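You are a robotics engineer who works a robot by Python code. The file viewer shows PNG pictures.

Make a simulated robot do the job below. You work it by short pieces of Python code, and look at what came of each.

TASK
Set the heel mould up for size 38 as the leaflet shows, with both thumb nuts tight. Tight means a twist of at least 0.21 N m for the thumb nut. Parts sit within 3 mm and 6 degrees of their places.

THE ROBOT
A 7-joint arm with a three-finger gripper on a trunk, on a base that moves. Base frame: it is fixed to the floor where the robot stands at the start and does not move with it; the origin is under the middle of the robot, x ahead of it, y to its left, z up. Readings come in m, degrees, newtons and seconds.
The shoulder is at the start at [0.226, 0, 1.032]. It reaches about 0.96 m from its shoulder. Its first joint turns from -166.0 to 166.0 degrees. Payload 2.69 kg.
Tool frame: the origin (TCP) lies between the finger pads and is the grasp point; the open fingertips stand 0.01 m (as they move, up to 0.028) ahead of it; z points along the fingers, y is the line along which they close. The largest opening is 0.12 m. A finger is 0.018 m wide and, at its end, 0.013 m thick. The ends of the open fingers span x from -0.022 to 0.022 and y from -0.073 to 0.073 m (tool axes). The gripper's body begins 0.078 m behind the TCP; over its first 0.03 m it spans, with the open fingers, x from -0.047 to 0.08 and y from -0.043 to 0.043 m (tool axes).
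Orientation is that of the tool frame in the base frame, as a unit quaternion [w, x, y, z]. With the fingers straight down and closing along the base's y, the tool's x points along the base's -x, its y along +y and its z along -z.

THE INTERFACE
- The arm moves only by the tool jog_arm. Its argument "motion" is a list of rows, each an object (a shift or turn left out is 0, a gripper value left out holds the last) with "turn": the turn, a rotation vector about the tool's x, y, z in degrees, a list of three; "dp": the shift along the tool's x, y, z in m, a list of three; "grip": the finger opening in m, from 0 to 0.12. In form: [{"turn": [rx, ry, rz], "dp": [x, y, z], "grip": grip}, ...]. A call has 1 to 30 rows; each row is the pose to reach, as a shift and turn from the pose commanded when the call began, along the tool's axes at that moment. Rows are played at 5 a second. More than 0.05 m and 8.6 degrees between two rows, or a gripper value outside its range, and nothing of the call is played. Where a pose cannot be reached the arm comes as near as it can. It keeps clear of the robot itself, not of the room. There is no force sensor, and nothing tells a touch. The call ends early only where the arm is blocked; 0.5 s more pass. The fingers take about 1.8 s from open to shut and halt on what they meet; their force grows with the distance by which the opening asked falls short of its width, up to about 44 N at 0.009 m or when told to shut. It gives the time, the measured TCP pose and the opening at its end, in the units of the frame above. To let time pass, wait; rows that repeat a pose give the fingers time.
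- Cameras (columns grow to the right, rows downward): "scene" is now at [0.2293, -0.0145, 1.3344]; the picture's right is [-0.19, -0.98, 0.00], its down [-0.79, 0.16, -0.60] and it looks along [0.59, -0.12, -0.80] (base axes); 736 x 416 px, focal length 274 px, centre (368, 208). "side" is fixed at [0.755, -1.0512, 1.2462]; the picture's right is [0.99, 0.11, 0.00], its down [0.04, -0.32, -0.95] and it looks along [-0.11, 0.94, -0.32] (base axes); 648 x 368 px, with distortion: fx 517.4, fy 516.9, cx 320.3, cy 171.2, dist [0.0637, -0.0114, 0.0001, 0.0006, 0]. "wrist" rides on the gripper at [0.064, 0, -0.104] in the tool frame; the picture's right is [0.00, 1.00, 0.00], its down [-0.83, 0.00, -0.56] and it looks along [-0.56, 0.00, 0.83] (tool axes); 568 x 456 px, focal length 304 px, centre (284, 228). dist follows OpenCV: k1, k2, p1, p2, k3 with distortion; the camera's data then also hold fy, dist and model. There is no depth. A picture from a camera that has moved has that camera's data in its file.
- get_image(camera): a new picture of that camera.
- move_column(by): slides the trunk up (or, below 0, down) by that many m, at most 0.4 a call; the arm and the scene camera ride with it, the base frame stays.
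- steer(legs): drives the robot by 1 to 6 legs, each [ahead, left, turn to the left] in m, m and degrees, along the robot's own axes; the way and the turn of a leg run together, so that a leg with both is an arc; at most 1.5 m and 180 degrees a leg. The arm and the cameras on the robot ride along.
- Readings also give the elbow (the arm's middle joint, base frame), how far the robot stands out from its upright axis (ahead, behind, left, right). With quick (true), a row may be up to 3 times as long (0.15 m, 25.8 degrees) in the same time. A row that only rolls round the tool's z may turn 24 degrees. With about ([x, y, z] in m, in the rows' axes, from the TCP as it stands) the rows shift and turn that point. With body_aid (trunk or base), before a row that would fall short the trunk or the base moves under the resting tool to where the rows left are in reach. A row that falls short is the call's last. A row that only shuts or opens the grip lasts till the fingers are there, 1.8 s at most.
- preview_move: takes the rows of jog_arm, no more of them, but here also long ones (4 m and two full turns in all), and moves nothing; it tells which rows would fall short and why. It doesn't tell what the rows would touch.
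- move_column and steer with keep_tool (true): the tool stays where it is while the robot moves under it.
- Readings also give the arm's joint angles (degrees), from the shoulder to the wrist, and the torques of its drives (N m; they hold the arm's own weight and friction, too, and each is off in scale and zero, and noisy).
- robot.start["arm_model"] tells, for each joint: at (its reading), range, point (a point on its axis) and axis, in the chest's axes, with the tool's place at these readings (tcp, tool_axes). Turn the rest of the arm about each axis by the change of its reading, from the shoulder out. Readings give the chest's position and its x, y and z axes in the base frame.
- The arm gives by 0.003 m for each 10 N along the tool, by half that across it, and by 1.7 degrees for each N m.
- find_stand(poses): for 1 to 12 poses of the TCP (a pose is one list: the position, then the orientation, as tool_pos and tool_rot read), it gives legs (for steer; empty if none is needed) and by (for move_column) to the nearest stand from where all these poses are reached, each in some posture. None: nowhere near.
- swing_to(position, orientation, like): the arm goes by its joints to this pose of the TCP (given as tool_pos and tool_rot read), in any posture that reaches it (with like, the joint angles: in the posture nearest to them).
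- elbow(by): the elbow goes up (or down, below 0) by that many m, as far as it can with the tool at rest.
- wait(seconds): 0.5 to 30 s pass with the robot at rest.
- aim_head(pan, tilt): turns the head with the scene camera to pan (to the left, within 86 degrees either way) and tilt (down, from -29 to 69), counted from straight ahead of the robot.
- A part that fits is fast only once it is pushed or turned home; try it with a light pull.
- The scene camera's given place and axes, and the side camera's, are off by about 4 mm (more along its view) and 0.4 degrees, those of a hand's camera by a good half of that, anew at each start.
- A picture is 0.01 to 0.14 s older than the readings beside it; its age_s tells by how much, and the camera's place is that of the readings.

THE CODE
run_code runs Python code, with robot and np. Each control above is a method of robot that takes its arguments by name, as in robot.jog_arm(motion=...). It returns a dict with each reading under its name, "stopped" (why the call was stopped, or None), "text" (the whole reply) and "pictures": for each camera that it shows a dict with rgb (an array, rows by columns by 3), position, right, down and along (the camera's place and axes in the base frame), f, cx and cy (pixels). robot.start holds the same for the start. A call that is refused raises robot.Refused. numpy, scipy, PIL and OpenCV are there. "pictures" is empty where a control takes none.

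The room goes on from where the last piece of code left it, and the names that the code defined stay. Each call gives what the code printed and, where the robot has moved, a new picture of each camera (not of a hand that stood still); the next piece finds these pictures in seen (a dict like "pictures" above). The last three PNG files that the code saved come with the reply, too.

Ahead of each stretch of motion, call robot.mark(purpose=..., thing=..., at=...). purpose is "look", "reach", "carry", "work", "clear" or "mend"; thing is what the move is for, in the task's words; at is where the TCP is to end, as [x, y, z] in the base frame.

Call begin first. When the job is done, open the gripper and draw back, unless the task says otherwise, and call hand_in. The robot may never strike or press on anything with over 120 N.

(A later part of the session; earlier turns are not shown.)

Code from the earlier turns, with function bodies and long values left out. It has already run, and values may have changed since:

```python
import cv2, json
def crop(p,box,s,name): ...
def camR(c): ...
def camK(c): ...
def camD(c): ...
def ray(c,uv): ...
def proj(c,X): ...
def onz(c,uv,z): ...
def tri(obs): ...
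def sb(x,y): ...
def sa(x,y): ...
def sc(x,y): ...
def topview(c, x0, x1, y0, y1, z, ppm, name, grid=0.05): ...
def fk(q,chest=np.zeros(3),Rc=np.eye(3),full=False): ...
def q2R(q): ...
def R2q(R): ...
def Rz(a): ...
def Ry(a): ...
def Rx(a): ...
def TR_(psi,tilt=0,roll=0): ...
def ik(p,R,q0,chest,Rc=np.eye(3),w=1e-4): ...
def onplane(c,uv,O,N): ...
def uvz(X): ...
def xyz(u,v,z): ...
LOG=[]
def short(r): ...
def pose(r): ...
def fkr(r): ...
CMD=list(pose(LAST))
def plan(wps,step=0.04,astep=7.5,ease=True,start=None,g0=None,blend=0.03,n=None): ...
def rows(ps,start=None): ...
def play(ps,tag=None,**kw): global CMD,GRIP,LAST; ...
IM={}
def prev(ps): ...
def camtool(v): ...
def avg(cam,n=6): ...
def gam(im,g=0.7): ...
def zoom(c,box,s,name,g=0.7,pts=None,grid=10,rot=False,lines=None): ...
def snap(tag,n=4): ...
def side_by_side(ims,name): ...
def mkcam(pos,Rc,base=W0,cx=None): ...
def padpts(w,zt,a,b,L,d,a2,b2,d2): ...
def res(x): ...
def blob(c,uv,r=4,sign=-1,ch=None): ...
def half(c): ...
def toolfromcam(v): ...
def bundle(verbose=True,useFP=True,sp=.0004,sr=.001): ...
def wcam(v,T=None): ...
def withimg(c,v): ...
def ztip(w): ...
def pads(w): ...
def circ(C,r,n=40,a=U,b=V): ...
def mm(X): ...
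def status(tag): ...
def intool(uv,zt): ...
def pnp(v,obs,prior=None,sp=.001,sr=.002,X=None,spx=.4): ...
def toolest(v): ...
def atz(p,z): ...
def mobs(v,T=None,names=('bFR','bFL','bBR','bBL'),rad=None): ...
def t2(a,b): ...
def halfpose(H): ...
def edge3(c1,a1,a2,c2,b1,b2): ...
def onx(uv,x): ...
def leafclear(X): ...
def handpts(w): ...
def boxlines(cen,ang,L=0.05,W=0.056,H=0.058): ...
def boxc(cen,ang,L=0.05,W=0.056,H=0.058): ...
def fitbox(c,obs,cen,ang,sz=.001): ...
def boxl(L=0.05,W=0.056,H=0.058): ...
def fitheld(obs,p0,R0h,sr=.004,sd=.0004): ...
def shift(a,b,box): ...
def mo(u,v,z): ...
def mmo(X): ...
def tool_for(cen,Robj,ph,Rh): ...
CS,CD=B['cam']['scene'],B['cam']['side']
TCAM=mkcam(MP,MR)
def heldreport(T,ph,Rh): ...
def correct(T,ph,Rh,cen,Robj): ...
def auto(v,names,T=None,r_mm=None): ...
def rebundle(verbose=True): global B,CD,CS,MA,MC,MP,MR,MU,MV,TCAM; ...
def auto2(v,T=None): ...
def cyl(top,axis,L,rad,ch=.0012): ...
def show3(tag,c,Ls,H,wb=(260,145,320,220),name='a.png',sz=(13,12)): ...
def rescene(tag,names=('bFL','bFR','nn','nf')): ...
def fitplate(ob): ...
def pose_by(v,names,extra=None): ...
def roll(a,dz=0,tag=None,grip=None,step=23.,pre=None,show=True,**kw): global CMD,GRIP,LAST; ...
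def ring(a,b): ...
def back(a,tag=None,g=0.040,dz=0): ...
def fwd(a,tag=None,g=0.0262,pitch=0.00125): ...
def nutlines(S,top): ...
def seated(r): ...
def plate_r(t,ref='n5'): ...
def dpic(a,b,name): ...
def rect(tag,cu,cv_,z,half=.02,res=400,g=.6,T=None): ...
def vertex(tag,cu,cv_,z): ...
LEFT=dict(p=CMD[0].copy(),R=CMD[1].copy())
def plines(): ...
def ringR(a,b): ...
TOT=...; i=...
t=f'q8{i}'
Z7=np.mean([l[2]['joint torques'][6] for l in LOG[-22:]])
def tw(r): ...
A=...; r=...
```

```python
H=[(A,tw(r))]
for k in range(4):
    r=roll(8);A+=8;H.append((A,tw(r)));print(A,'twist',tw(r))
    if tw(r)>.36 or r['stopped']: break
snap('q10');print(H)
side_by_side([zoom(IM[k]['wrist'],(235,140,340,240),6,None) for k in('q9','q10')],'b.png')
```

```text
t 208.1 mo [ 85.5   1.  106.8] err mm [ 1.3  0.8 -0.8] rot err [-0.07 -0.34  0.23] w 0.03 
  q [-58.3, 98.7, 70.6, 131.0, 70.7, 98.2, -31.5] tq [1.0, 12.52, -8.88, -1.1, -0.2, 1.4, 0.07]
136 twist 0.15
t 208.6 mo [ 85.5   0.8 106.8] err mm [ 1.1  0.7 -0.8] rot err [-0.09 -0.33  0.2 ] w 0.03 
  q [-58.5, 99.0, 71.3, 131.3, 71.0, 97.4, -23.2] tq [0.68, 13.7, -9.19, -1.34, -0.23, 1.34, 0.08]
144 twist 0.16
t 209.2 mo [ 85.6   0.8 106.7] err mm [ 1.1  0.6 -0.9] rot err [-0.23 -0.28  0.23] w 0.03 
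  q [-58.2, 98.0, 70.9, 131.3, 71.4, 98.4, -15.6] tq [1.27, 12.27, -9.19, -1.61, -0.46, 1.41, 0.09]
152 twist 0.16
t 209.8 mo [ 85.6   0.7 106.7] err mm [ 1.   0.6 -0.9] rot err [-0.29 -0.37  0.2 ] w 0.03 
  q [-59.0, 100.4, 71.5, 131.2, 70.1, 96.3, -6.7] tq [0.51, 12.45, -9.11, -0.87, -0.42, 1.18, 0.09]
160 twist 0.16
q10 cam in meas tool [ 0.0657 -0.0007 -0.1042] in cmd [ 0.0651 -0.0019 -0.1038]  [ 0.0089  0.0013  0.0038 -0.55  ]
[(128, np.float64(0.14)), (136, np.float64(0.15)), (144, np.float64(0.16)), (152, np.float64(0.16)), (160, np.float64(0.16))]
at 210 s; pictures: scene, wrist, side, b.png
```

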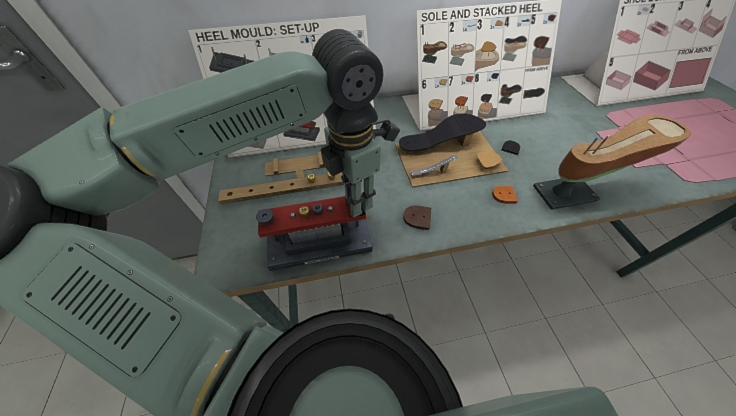

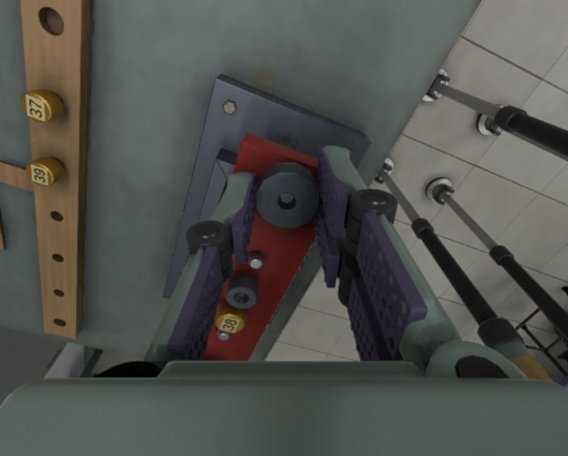

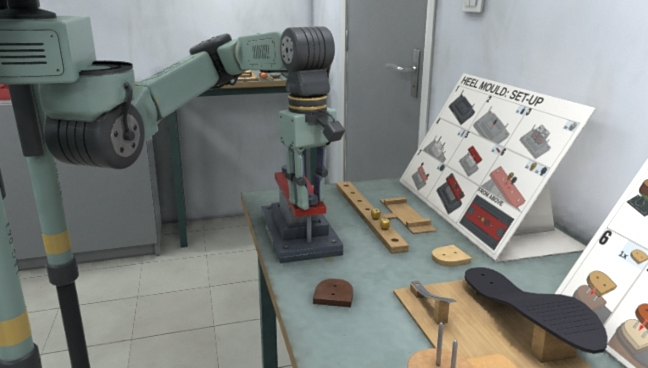

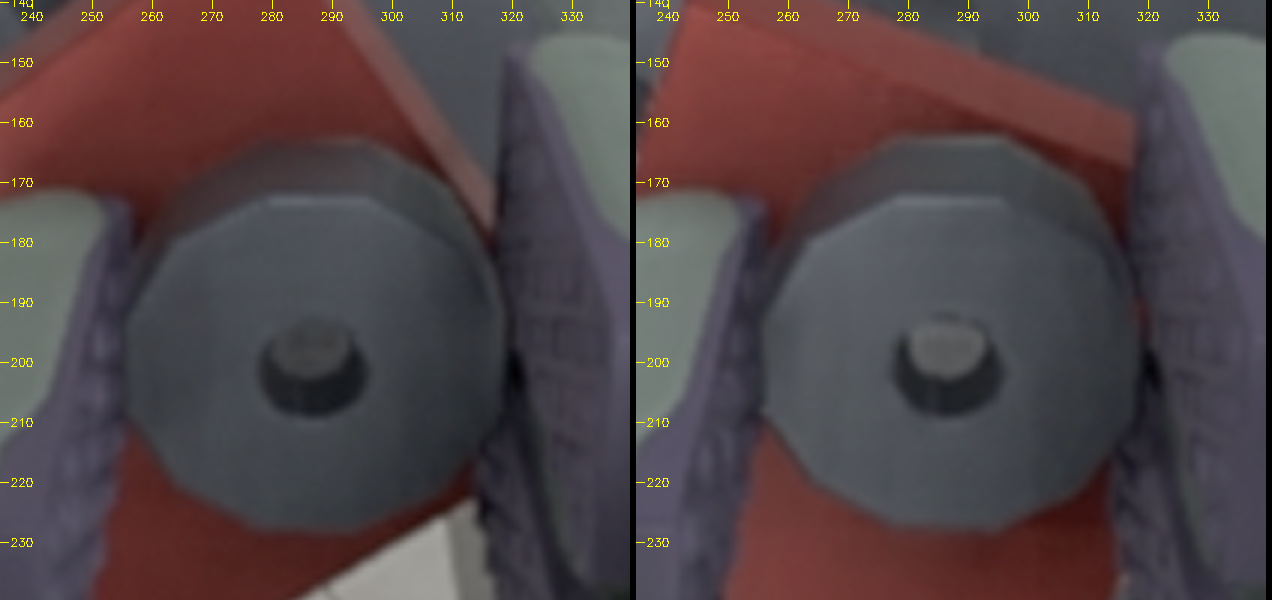

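```python
for k in range(3):
    r=roll(20,dz=.00005);A+=20;H.append((A,tw(r)));print(A,'twist',tw(r))
    if tw(r)>.33 or r['stopped']: break
snap('q11');print(H)
side_by_side([zoom(IM[k]['wrist'],(235,140,340,240),6,None) for k in('q10','q11')],'b.png')
side_by_side([zoom(IM[t]['side'],(270,160,335,225),10,None) for t in('q82','q11')],'a.png')
```

```text
t 210.5 mo [ 85.7   0.5 106.7] err mm [ 0.9  0.5 -0.8] rot err [-0.29 -0.22  0.02] w 0.03 
  q [-58.6, 99.6, 70.6, 130.9, 70.0, 97.6, 13.0] tq [1.1, 12.61, -8.9, -0.86, -0.32, 1.34, 0.22]
180 twist 0.3
t 211.1 mo [ 86.2  -0.6 107.7] err mm [-0.  -0.4  0.2] rot err [-0.24 -0.25  0.43] w 0.03 
  q [-58.9, 99.9, 71.5, 131.2, 70.3, 96.6, 32.8] tq [1.02, 12.71, -9.02, -1.34, -0.45, 1.13, 0.26]
200 twist 0.34
q11 cam in meas tool [ 0.0645 -0.0013 -0.1036] in cmd [ 0.0644 -0.0013 -0.1041]  [ 0.0131  0.0038  0.0041 -0.5499]
[(128, np.float64(0.14)), (136, np.float64(0.15)), (144, np.float64(0.16)), (152, np.float64(0.16)), (160, np.float64(0.16)), (180, np.float64(0.3)), (200, np.float64(0.34))]
at 211 s; pictures: scene, wrist, side, b.png, a.png
```

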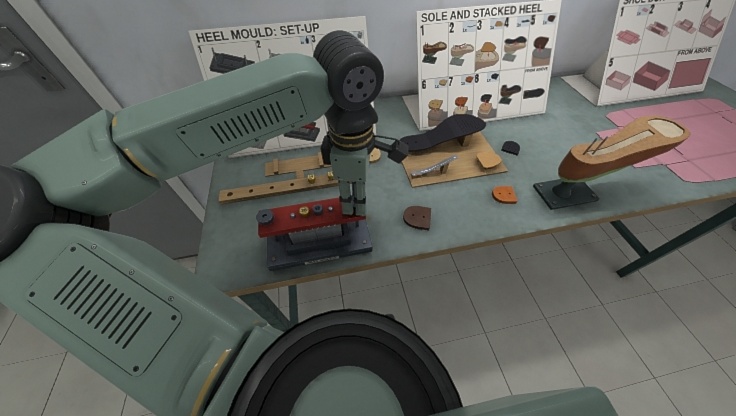

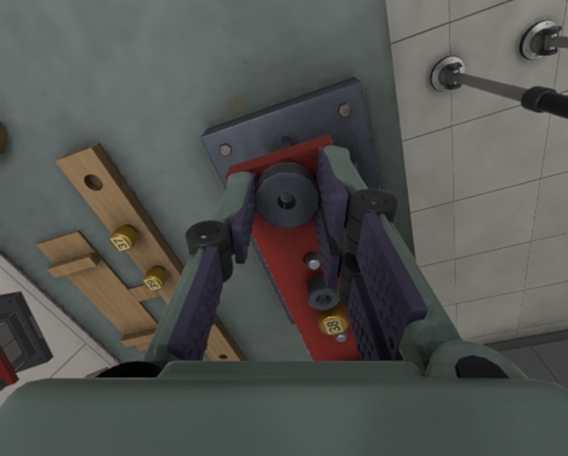

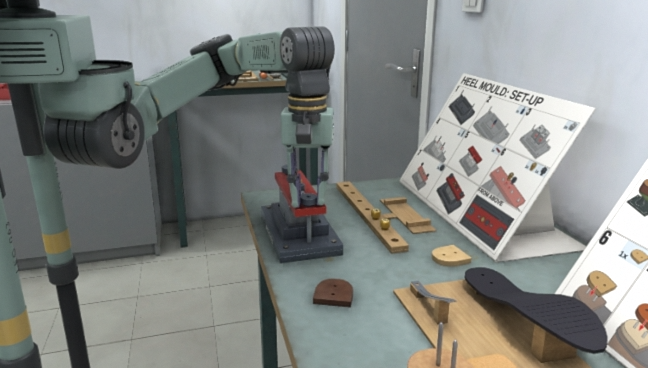

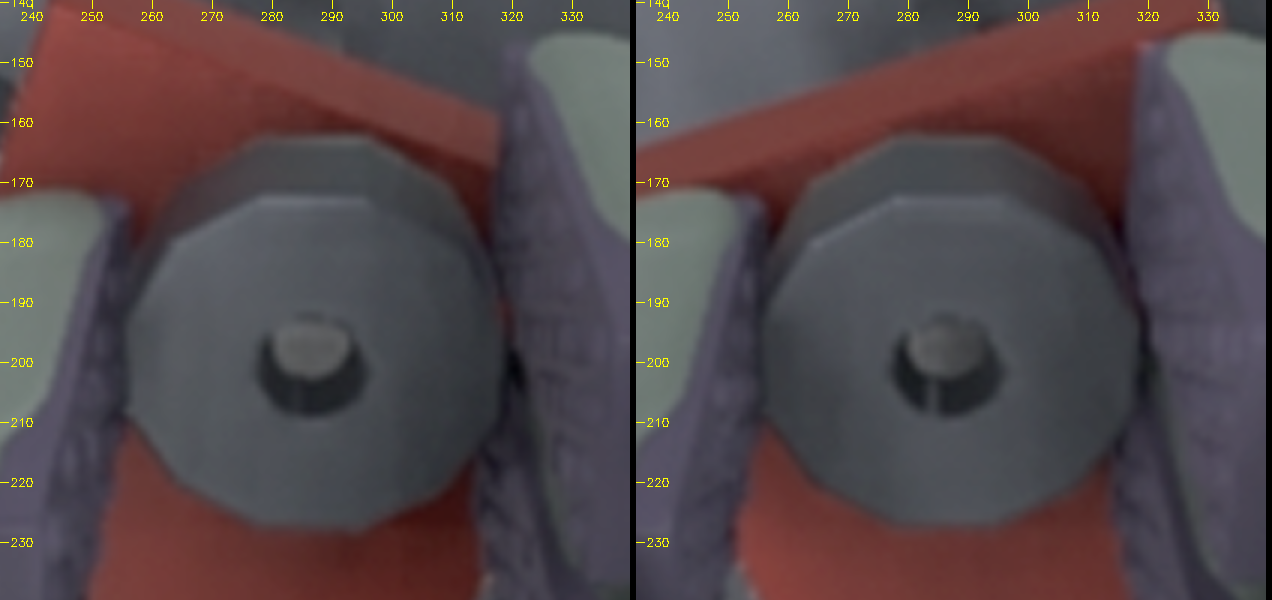

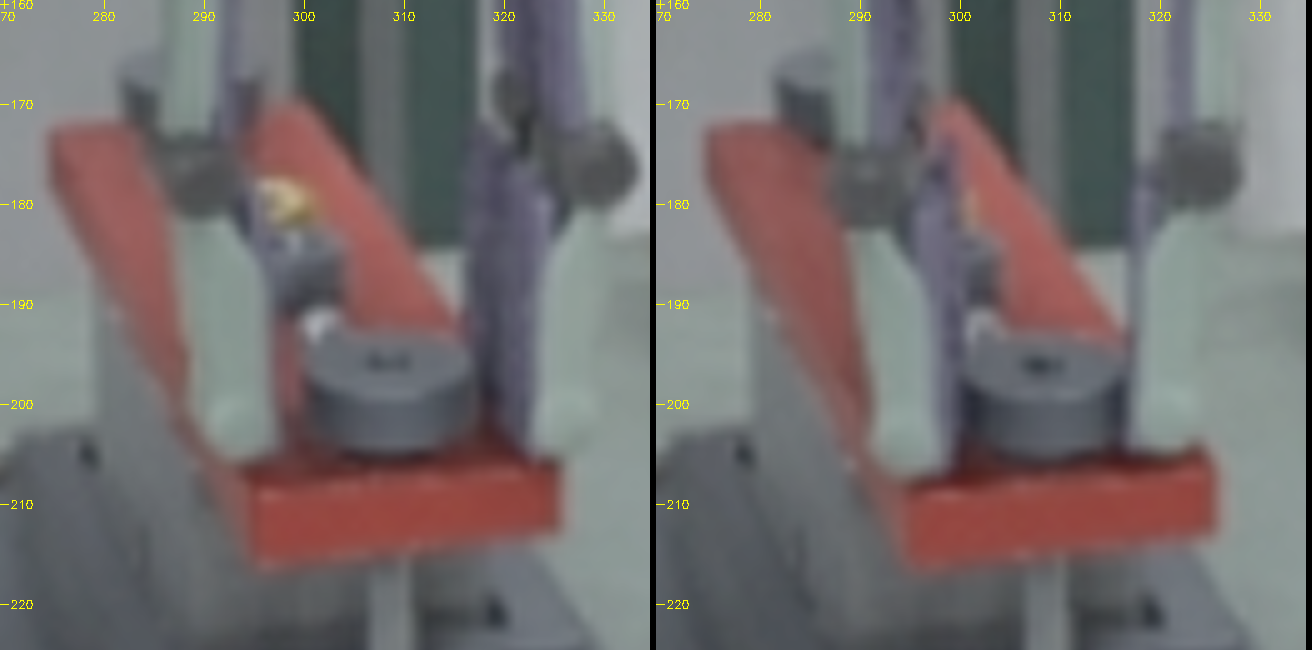

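```python
r=roll(15);A+=15;H.append((A,tw(r)));print(A,'twist',tw(r))
snap('q12')
h=np.array(H,float);print(np.polyfit(h[:,0],h[:,1],1),np.polyval(np.polyfit(h[:,0],h[:,1],1),A))
side_by_side([zoom(IM[k]['wrist'],(235,140,340,240),6,None) for k in('q11','q12')],'b.png')
psi=lambda R:round(np.degrees(np.arctan2(-R[1,0],-R[0,0]))%360,1)
print(psi(CMD[1]),psi(LEFT['R']))
```

```text
t 211.6 mo [ 85.8  -0.6 107.7] err mm [-0.1  0.   0.2] rot err [-0.29 -0.38  0.41] w 0.03 
  q [-58.3, 97.8, 70.6, 131.3, 71.2, 98.6, 47.3] tq [1.4, 12.31, -9.24, -1.18, -0.37, 1.09, 0.05]
215 twist 0.12
q12 cam in meas tool [ 0.0632 -0.0013 -0.1035] in cmd [ 0.0628 -0.0008 -0.1039]  [ 0.01    0.0077 -0.0009 -0.5534]
[0.0011 0.0076] 0.24779607987485036
77.0 171.9
at 212 s; pictures: scene, wrist, side, b.png
```

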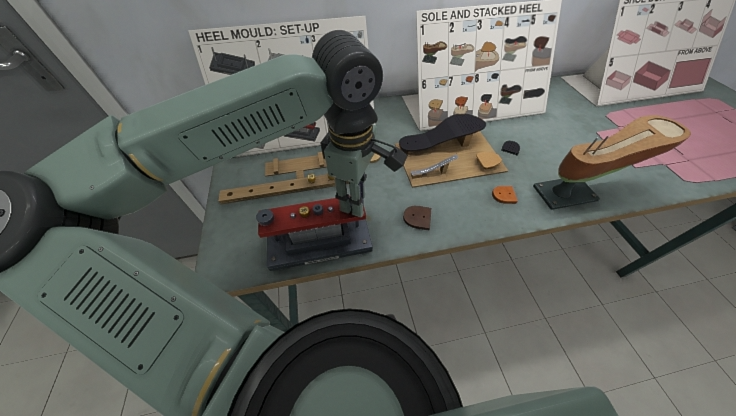

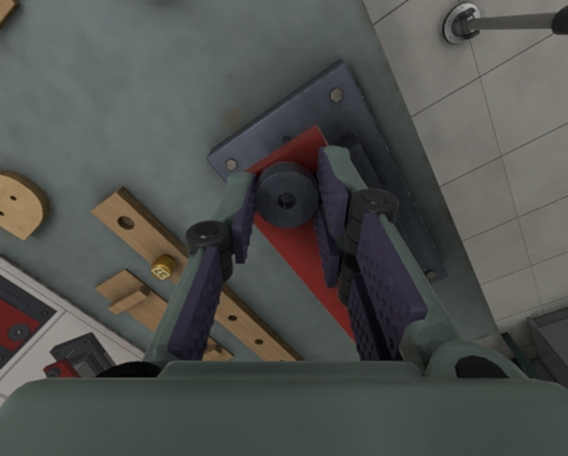

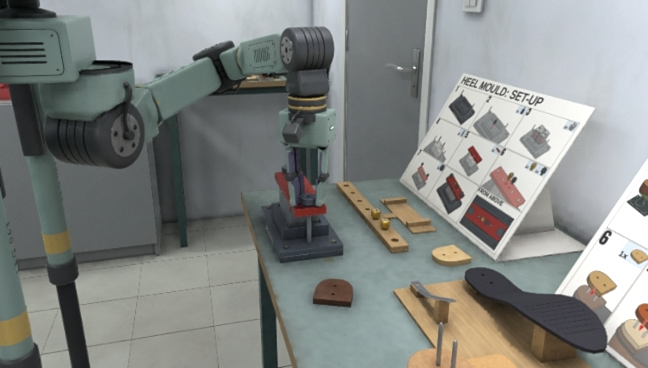

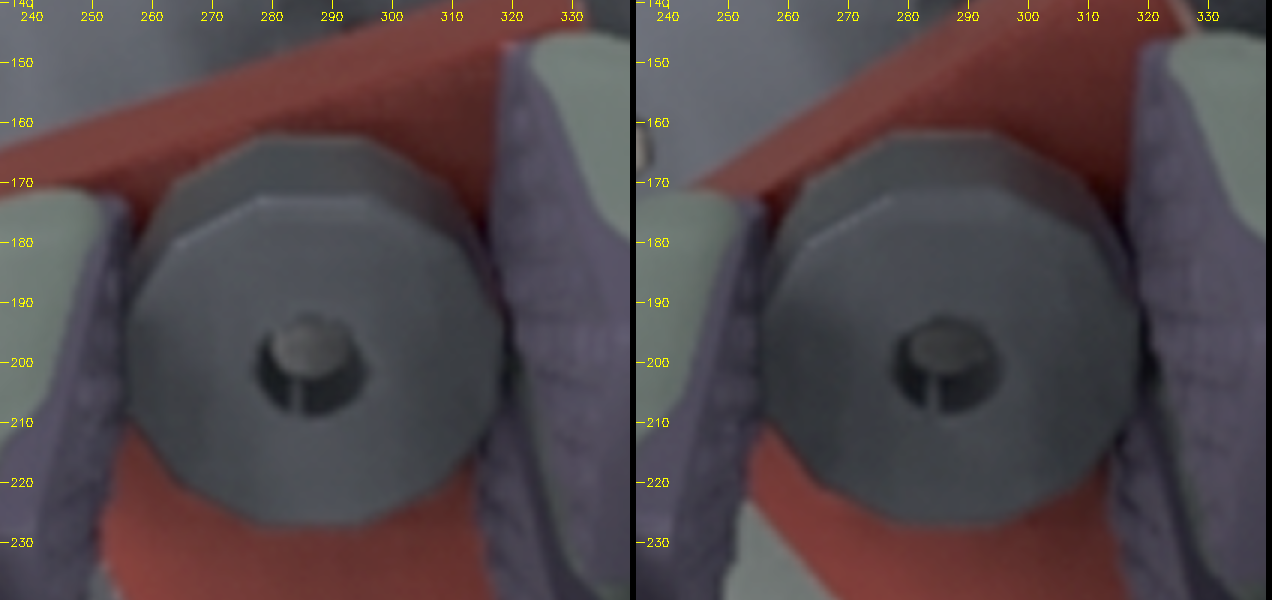

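```python
for k in range(3):
    w=robot.wait(seconds=.5);print(w['time'],w['joint torques'],w['joint angles'][6],w['width'])
snap('q13')
print('nut',shift(IM['q12']['wrist'],IM['q13']['wrist'],(258,165,315,228)))
side_by_side([zoom(IM[t]['side'],(270,160,335,225),7,None) for t in('q82','q11','q13')],'a.png')
side_by_side([zoom(IM[k]['wrist'],(250,155,325,235),6,None,g=.5) for k in('q10','q11','q13')],'b.png')
side_by_side([zoom(IM[t]['scene'],(250,180,380,270),5,None) for t in('q82','q13')],'c.png')
```

```text
212.1 [1.26, 13.01, -9.08, -1.08, -0.5, 1.04, 0.05] 47.5 0.03
212.6 [1.33, 12.69, -8.99, -1.15, -0.53, 1.01, 0.02] 47.5 0.03
213.1 [1.27, 12.91, -9.03, -1.17, -0.5, 1.0, 0.01] 47.6 0.03
q13 cam in meas tool [ 0.0623 -0.0013 -0.1034] in cmd [ 0.062  -0.0009 -0.1038]  [ 0.0059  0.0058 -0.0015 -0.5536]
nut (array([ 0.02, -0.31], dtype=float32), 0.978)
at 213 s; pictures: scene, wrist, side, a.png, b.png, c.png
```

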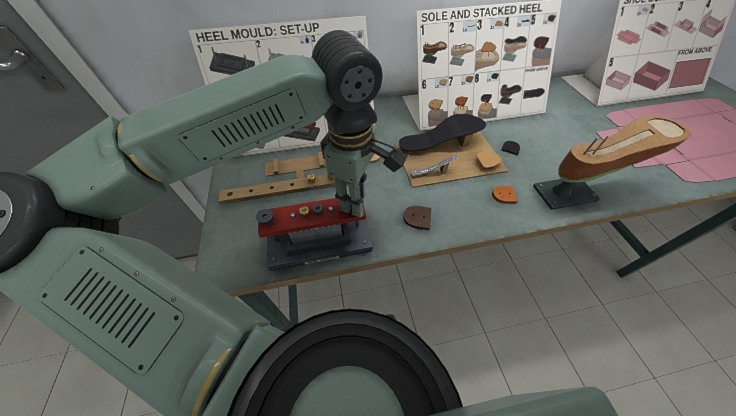

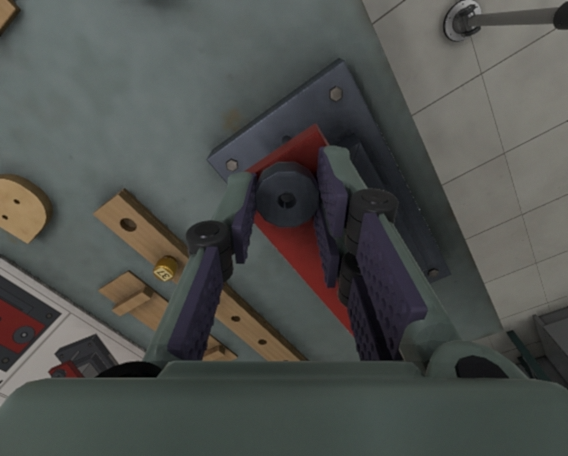

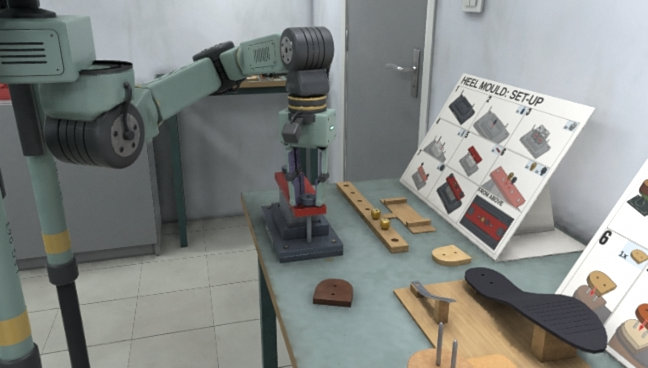

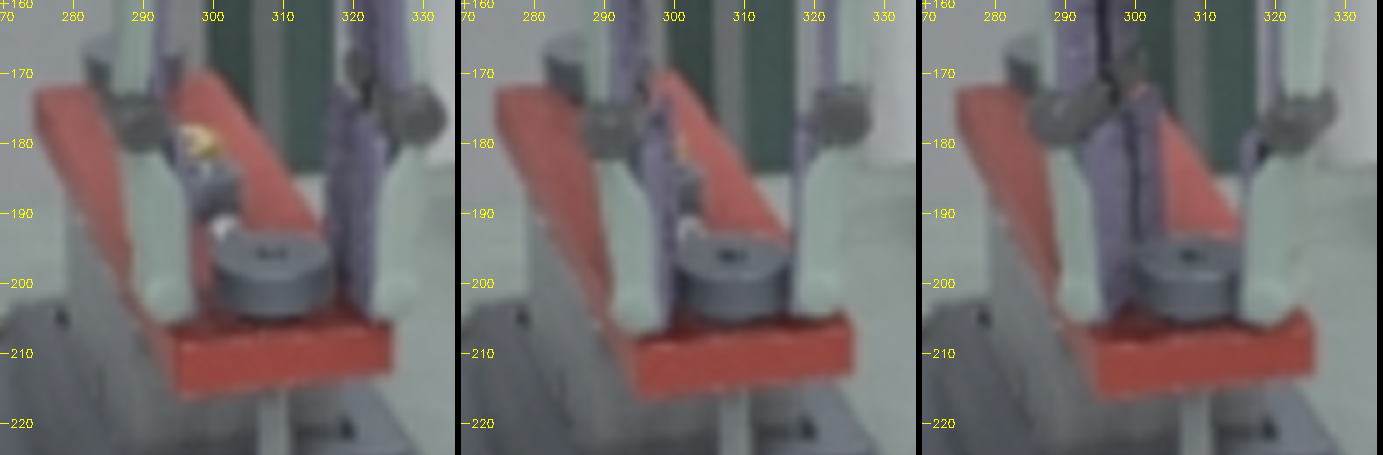

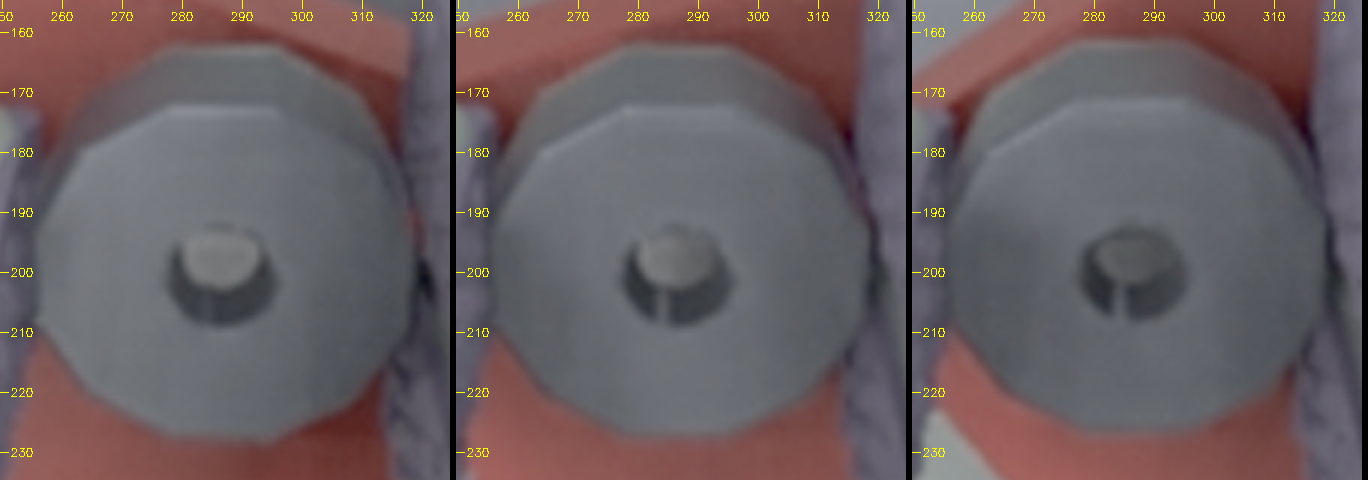

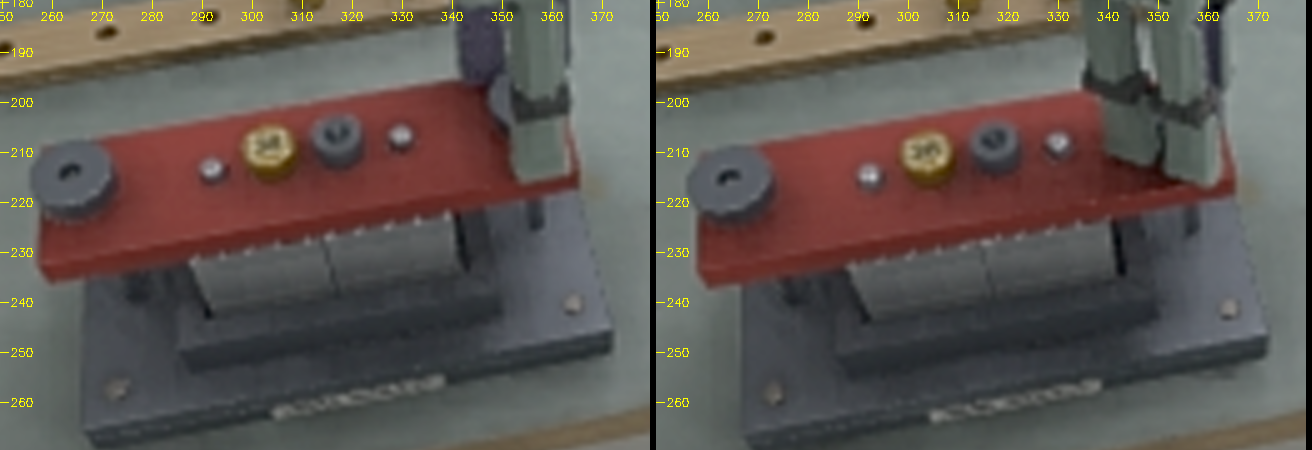

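```python
from scipy.ndimage import map_coordinates as mc
from scipy.optimize import minimize
def nutfit(tag,z=.0170):
    im=cv2.GaussianBlur(IM[tag]['wrist']['rgb'].astype(np.float32),(0,0),.5)
    def pts(d,off):
        P=[]
        for k in range(12):
            if k in(3,9): continue
            a=np.radians(d[2]+30*k);nv=np.array([np.cos(a),np.sin(a)]);tv=np.array([-nv[1],nv[0]])
            for t in np.linspace(-3.3,3.3,9): P.append(np.r_[(d[:2]+nv*(d[3]+off)+tv*t)/1e3,z])
        return proj(TCAM,np.array(P))
    def cost(d):
        a,b=pts(d,-.35),pts(d,.35)
        D=np.array([mc(im[...,c],[a[:,1],a[:,0]],order=1)-mc(im[...,c],[b[:,1],b[:,0]],order=1) for c in range(3)])
        return -np.sqrt(np.linalg.norm(D,axis=0)+1).sum()
    best=min((minimize(cost,[x,0,a,14.9],method='Nelder-Mead',options=dict(initial_simplex=np.array([x,0,a,14.9])+np.r_[[np.zeros(4)],np.diag([.3,.3,2,.2])],maxfev=400)) for a in(-8,-3,0,3) for x in(0,-.4)),key=lambda s:s.fun)
    return np.round(best.x,2),round(best.fun)
for t in('q5','q72','q82','q9','q10','q11','q12','q13','n131','n15','n16'): print(t,nutfit(t))
for t in('q11','q12','q13'):
    v=IM[t]['wrist'];o=auto(v,['bBR','bFR']);print(t,o)
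    T=pnp(v,o,v['cmd'],sp=.001,sr=.004)
```

```text
q5 (array([ 0.19, -0.11, -2.96, 14.67]), -537)
q72 (array([-0.86, -0.12,  0.64, 14.76]), -548)
q82 (array([-1.09,  0.87,  1.01, 14.86]), -577)
q9 (array([-0.74,  0.18,  2.62, 14.78]), -358)
q10 (array([-0.59,  0.17,  0.88, 14.68]), -399)
q11 (array([-0.55, -0.02,  0.82, 14.67]), -386)
q12 (array([-0.29, -0.07, -2.94, 14.74]), -359)
q13 (array([-0.12, -0.01, -2.63, 14.76]), -380)
n131 (array([ 0.25, -0.03, -0.54, 14.4 ]), -461)
n15 (array([-0.69,  0.1 , -2.35, 15.06]), -468)
n16 (array([-0.6 ,  0.05, -3.02, 14.95]), -418)
q11 {'bBR': (np.float64(224.89), np.float64(149.77)), 'bFR': (np.float64(343.91), np.float64(109.48))}
pnp [429.9 516.3 928.3] d [0.9 0.1 0.4] drot [ 0.1  -0.09  0.31] res [-0.   0.4  0.  -0.5]
q12 {'bBR': (np.float64(230.91), np.float64(164.25)), 'bFR': (np.float64(335.17), np.float64(94.81))}
pnp [429.9 516.1 928.4] d [ 1.  -0.1  0.5] drot [ 0.11 -0.1   0.38] res [ 0.1  0.6 -0.1 -0.5]
q13 {'bBR': (np.float64(231.63), np.float64(164.79)), 'bFR': (np.float64(334.68), np.float64(93.45))}
pnp [429.8 516.5 928.5] d [0.9 0.2 0.7] drot [ 0.04 -0.09 -0.06] res [-0.3  0.1  0.2 -0.1]
at 213 s; pictures: none, as the robot has not moved
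```

```python
r=roll(9,step=3.2);A+=9;H.append((A,tw(r)));print(A,'twist',tw(r))
snap('q14');print(nutfit('q14'))
v=IM['q14']['wrist'];T=pnp(v,auto(v,['bBR','bFR']),v['cmd'],sp=.001,sr=.004)
side_by_side([zoom(IM[k]['wrist'],(250,155,325,235),7,None,g=.5) for k in('q13','q14')],'b.png')
```

```text
t 214.1 mo [ 85.9   0.  107.7] err mm [0.5 0.1 0.2] rot err [-0.09 -0.06  0.65] w 0.03 
  q [-59.0, 100.8, 71.5, 130.9, 69.6, 96.3, 57.0] tq [0.72, 12.28, -9.07, -1.03, -0.47, 1.17, 0.18]
224 twist 0.26
q14 cam in meas tool [ 0.0644 -0.0006 -0.1034] in cmd [ 0.0639 -0.0016 -0.1037]  [ 0.0147  0.0021  0.0064 -0.5539]
(array([ 0.08,  0.47, -8.72, 14.74]), -354)
pnp [429.4 516.2 929.4] d [0.5 0.  1.5] drot [ 0.21 -0.06  0.68] res [ 0.3  1.1 -0.3 -0.9]
at 214 s; pictures: scene, wrist, side, b.png
```

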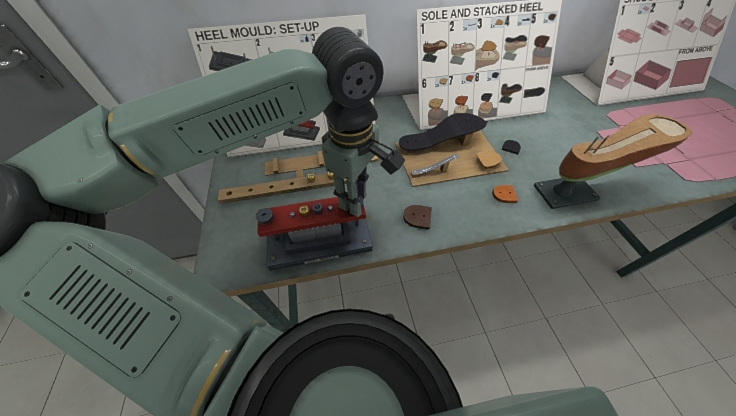

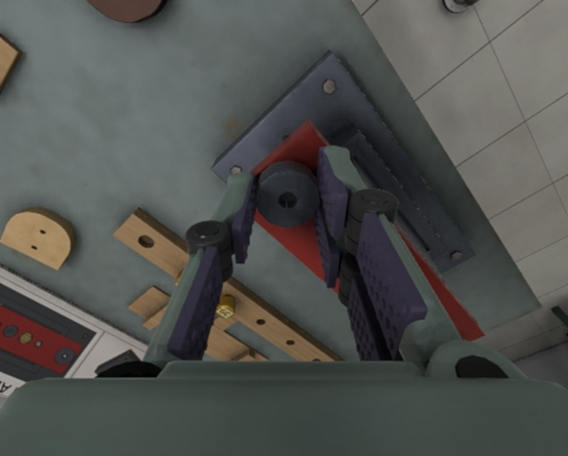

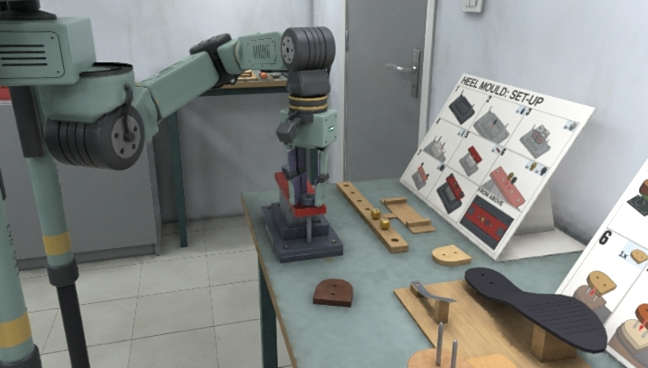

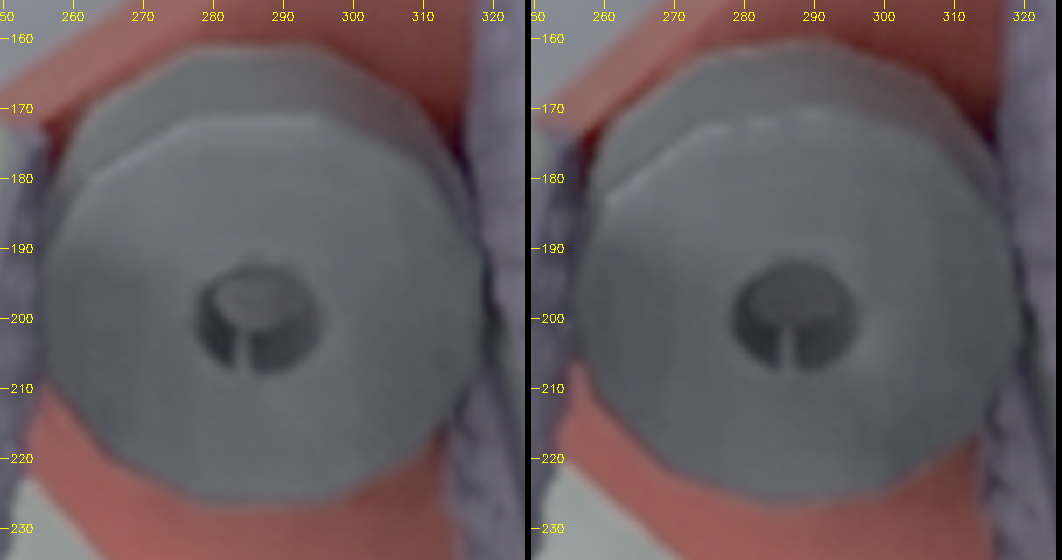

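```python
r=roll(12,step=4.1,grip=.0195,pre=[{'grip':.0195}]);A+=12;H.append((A,tw(r)));print(A,'twist',tw(r))
snap('q15');print(nutfit('q15'))
v=IM['q15']['wrist'];T=pnp(v,auto(v,['bFR','bFL']),v['cmd'],sp=.001,sr=.004)
side_by_side([zoom(IM[k]['wrist'],(250,155,325,235),7,None,g=.5) for k in('q14','q15')],'b.png')
```

```text
t 215.5 mo [ 86.2  -0.3 107.6] err mm [ 0.3 -0.3  0.1] rot err [-0.15 -0.21  0.62] w 0.03 
  q [-58.4, 99.1, 70.7, 131.0, 70.4, 97.9, 68.3] tq [2.02, 12.34, -9.32, -0.63, -0.42, 1.03, 0.31]
236 twist 0.38
q15 cam in meas tool [ 0.0633 -0.0002 -0.1042] in cmd [ 0.0634 -0.0008 -0.1043]  [ 0.0152  0.0062  0.0034 -0.5556]
(array([-0.2 ,  0.69, 11.36, 14.85]), -371)
pnp [429.6 516.1 927.2] d [ 0.7 -0.1 -0.7] drot [ 0.02 -0.21  0.57] res [-0.2  0.2  0.2 -0.4]
at 215 s; pictures: scene, wrist, side, b.png
```

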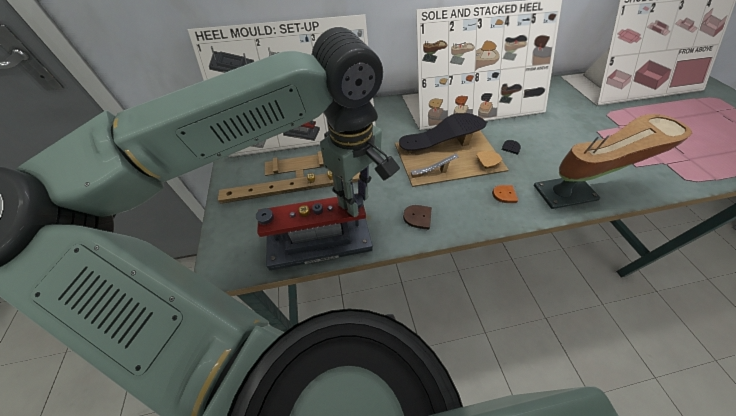

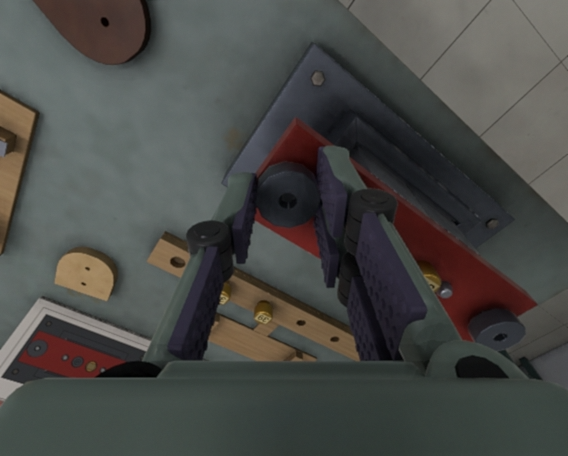

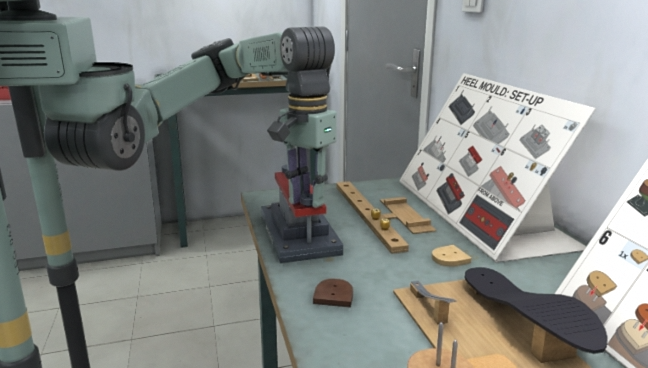

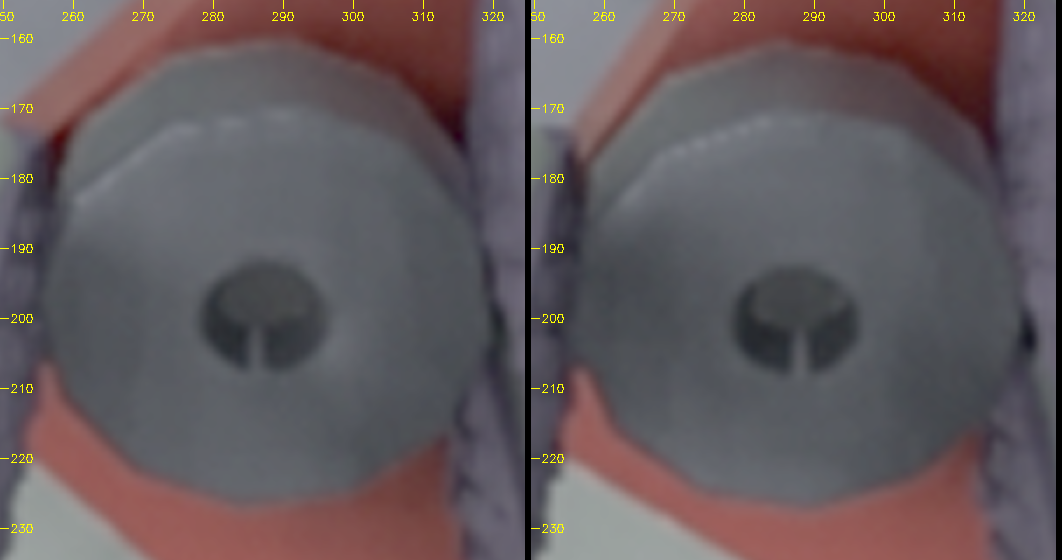

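```python
print('left nut vertex now',vertex('q15',-.0858,.0002,.0892),'q9',vertex('q9',-.0858,.0002,.0892),'expected',(174.9-15+68.67)%30)
RIGHT=dict(p=CMD[0].copy(),R=CMD[1].copy())
RL=TR_(114.9)
PL_=mo(-.0859,0,.1070)
ps=plan([(CMD[0]+[0,0,.033],CMD[1],.044),(PL_+[0,0,.033],RL,.044),(PL_,RL,.044)],g0=.044,blend=.014,step=.03)
for p,R,g in ps: print(mmo(p),psi(R))
pv=prev(ps)
```

```text
left nut vertex now (array([-12.5,  -7.3, -15.1, 147.8]), -670) q9 (array([-14.6, -31.2,  15.7, 156.4]), -664) expected 18.569999999999993
[ 85.8  -0.5 123.3] 56.0
[ 77.2  -0.5 140.1] 58.9
[ 56.5  -0.4 140.4] 66.1
[ 35.6  -0.3 140.3] 73.2
[ 14.6  -0.3 140.3] 80.4
[ -6.3  -0.2 140.2] 87.6
[-27.3  -0.2 140.2] 94.8
[-48.2  -0.1 140.1] 102.0
[-69.1  -0.  140. ] 109.1
[-84.7  -0.  132.6] 114.9
[-85.9  -0.  115.6] 114.9
[-85.9  -0.  107. ] 114.9
12 every row is in reach
at 215 s; pictures: scene, wrist, side
```

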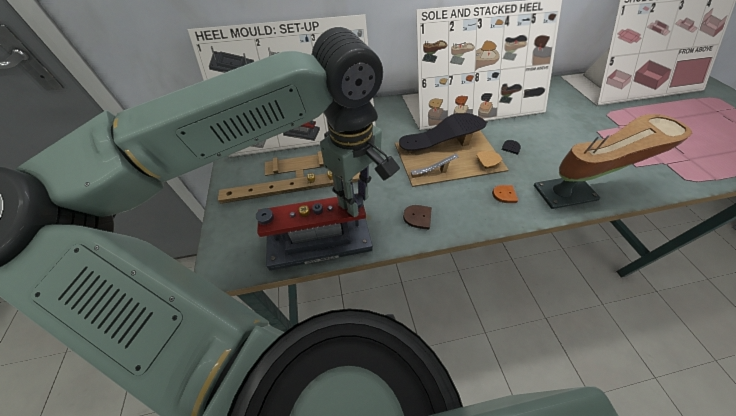

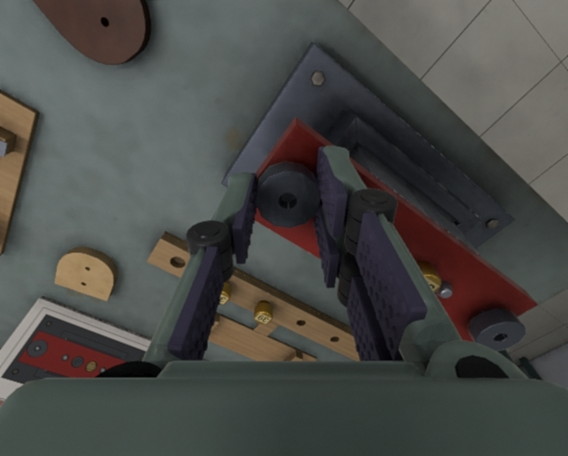

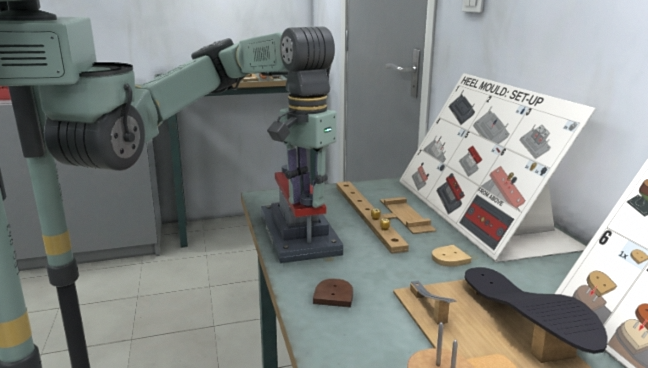

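```python
RL=TR_(112.8)
robot.mark(purpose='clear',thing='second thumb nut',at=[float(x) for x in CMD[0]+[0,0,.033]])
r=robot.jog_arm(motion=[{'grip':.044}]);GRIP=.044;LAST=r;print(r['width'])
robot.mark(purpose='reach',thing='first thumb nut',at=[float(x) for x in PL_])
ps=plan([(CMD[0]+[0,0,.033],CMD[1],.044),(PL_+[0,0,.033],RL,.044),(PL_,RL,.044)],g0=.044,blend=.014,step=.03)
r=play(ps,'r1');print(nutfit('r1',.0175))
side_by_side([zoom(IM[k]['wrist'],(235,140,340,240),6,None,g=.5) for k in('n141','r1')],'b.png')
side_by_side([zoom(IM[t]['side'],(270,160,335,225),10,None) for t in('n141','r1')],'a.png')
```

```text
0.044
t 218.8 pos [ 0.5732 -0.056   0.9268] err mm [ 0.1  0.9 -0.6] rot err [-0.29  0.19  0.04] w 0.044 
  q [-86.8, 102.8, 73.6, 128.3, 69.5, 94.6, 43.6] tq [1.71, 12.26, -9.67, -2.28, 0.0, 0.28, -0.02] chest z 1.0325
r1 cam in meas tool [ 0.0641  0.0002 -0.1031] in cmd [ 0.0629 -0.0008 -0.1027]  [ 0.0024 -0.0052  0.0056 -0.5548]
(array([ 0.08, -0.12,  0.09, 14.51]), -440)
at 219 s; pictures: scene, wrist, side, b.png, a.png
```

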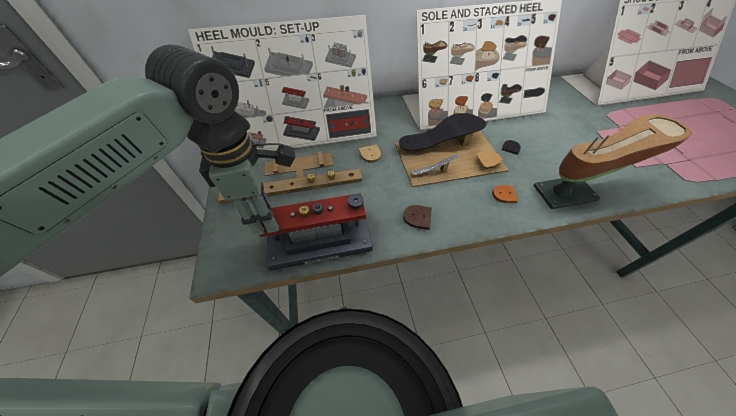

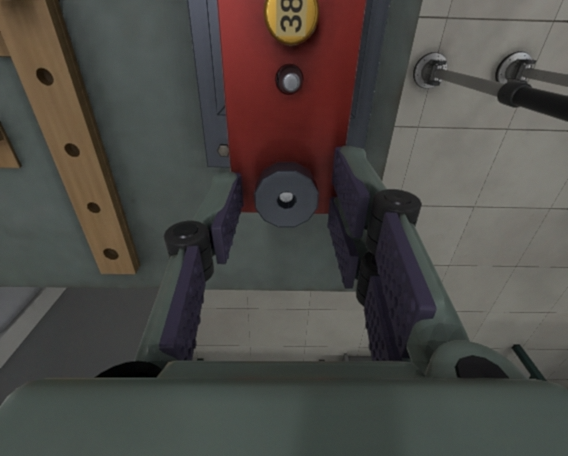

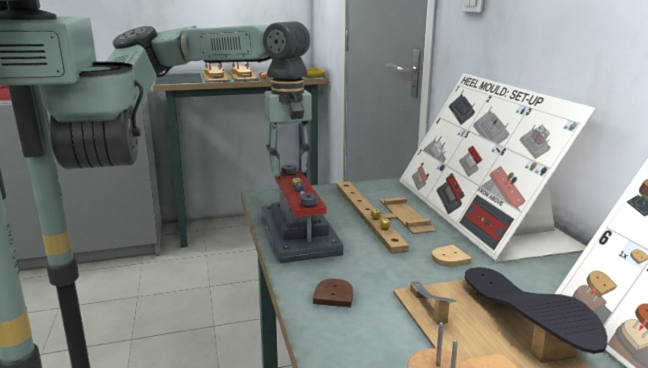

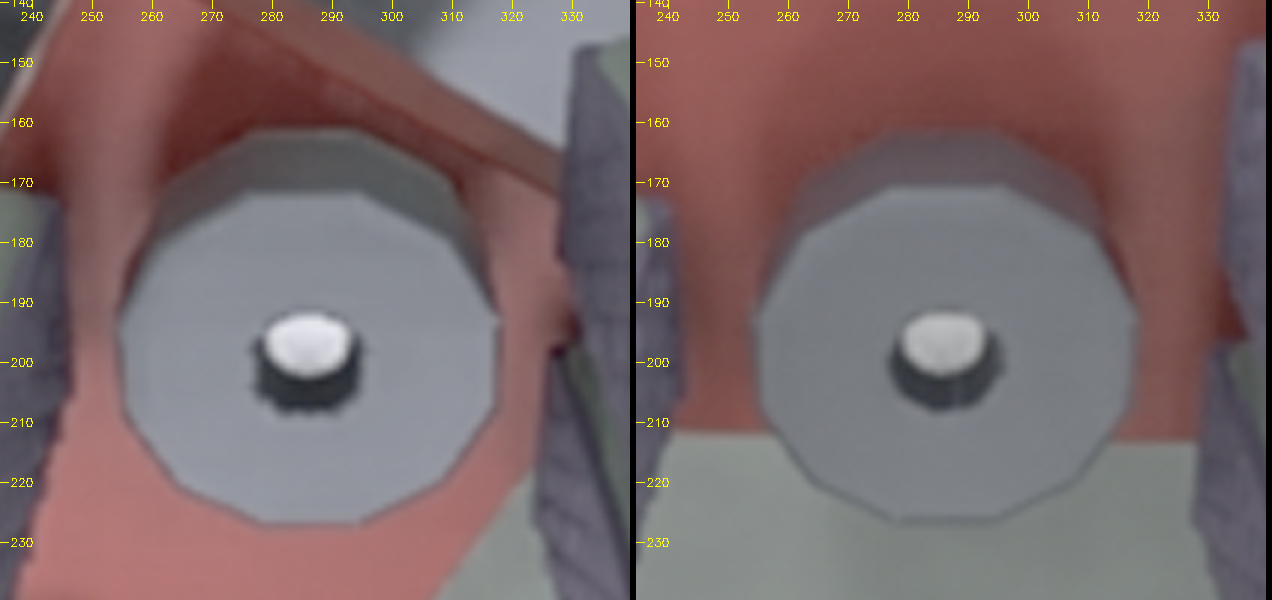

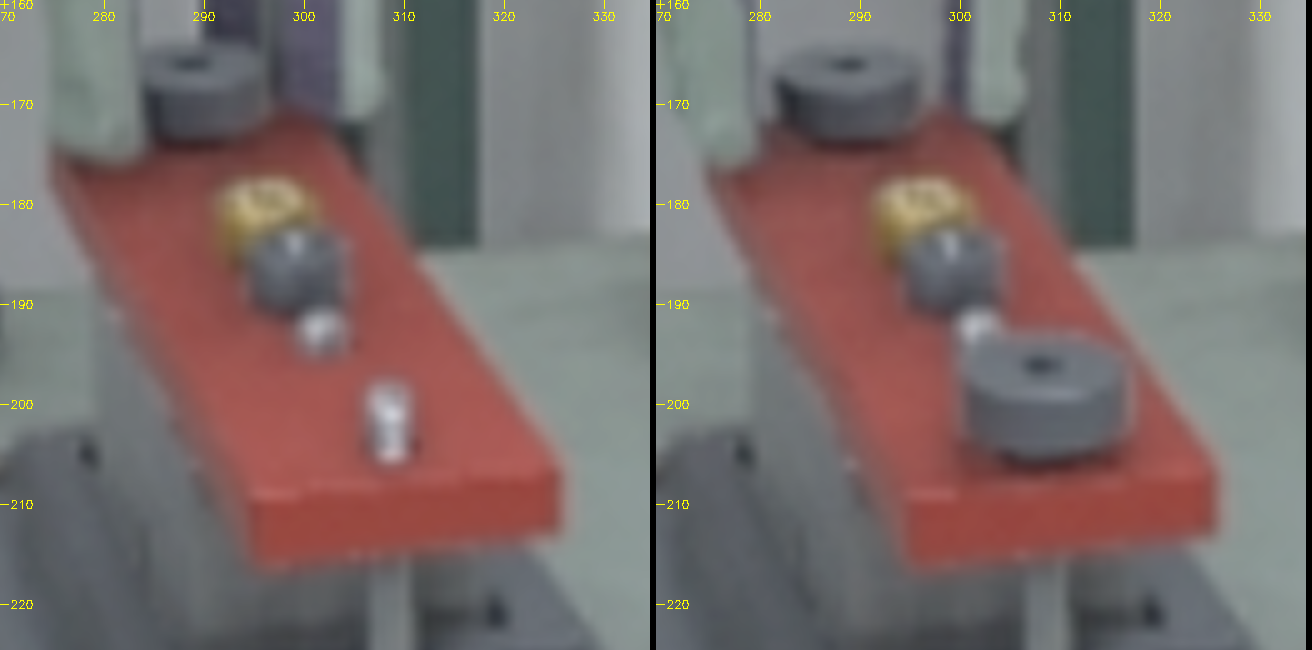

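```python
robot.mark(purpose='work',thing='first thumb nut',at=[float(x) for x in CMD[0]])
AL=0;HL=[]
for k in range(4):
    r=roll(24,step=8.1,grip=.0195,pre=[{'grip':.0195}] if k==0 else None,tag=f'r2{k}');AL+=24
    f=nutfit(f'r2{k}',.0175);HL.append((AL,tw(r),f[0][2]));print(HL[-1])
    if r['stopped'] or tw(r)>.36 or abs(f[0][2])>5: break
side_by_side([zoom(IM[t]['wrist'],(250,155,325,235),7,None,g=.5) for t in('r1',f'r2{k}')],'b.png')
```

```text
t 220.7 mo [-84.7  -0.7 107.2] err mm [-0.2 -1.4  0.2] rot err [-0.16  0.16  0.8 ] w 0.0299 
  q [-85.8, 99.6, 72.2, 128.4, 71.0, 97.7, 65.4] tq [1.0, 13.46, -10.58, -2.6, 0.9, 0.69, 0.22]
r20 cam in meas tool [ 0.0628 -0.0007 -0.1035] in cmd [ 0.0639 -0.0017 -0.1039]  [ 0.0171 -0.0054  0.0141 -0.5544]
(24, np.float64(0.3), np.float64(-0.55))
t 221.9 mo [-84.7  -0.9 107.1] err mm [-0.4 -1.4  0.1] rot err [-0.03  0.25  0.86] w 0.0299 
  q [-85.9, 99.9, 72.4, 128.5, 71.0, 97.4, 89.4] tq [1.09, 13.17, -10.68, -2.58, 0.79, 0.74, 0.34]
r21 cam in meas tool [ 0.063  -0.0004 -0.1031] in cmd [ 0.0642 -0.002  -0.1033]  [ 0.0184 -0.0036  0.0132 -0.552 ]
(48, np.float64(0.42), np.float64(-0.17))
at 222 s; pictures: scene, wrist, side, b.png
```

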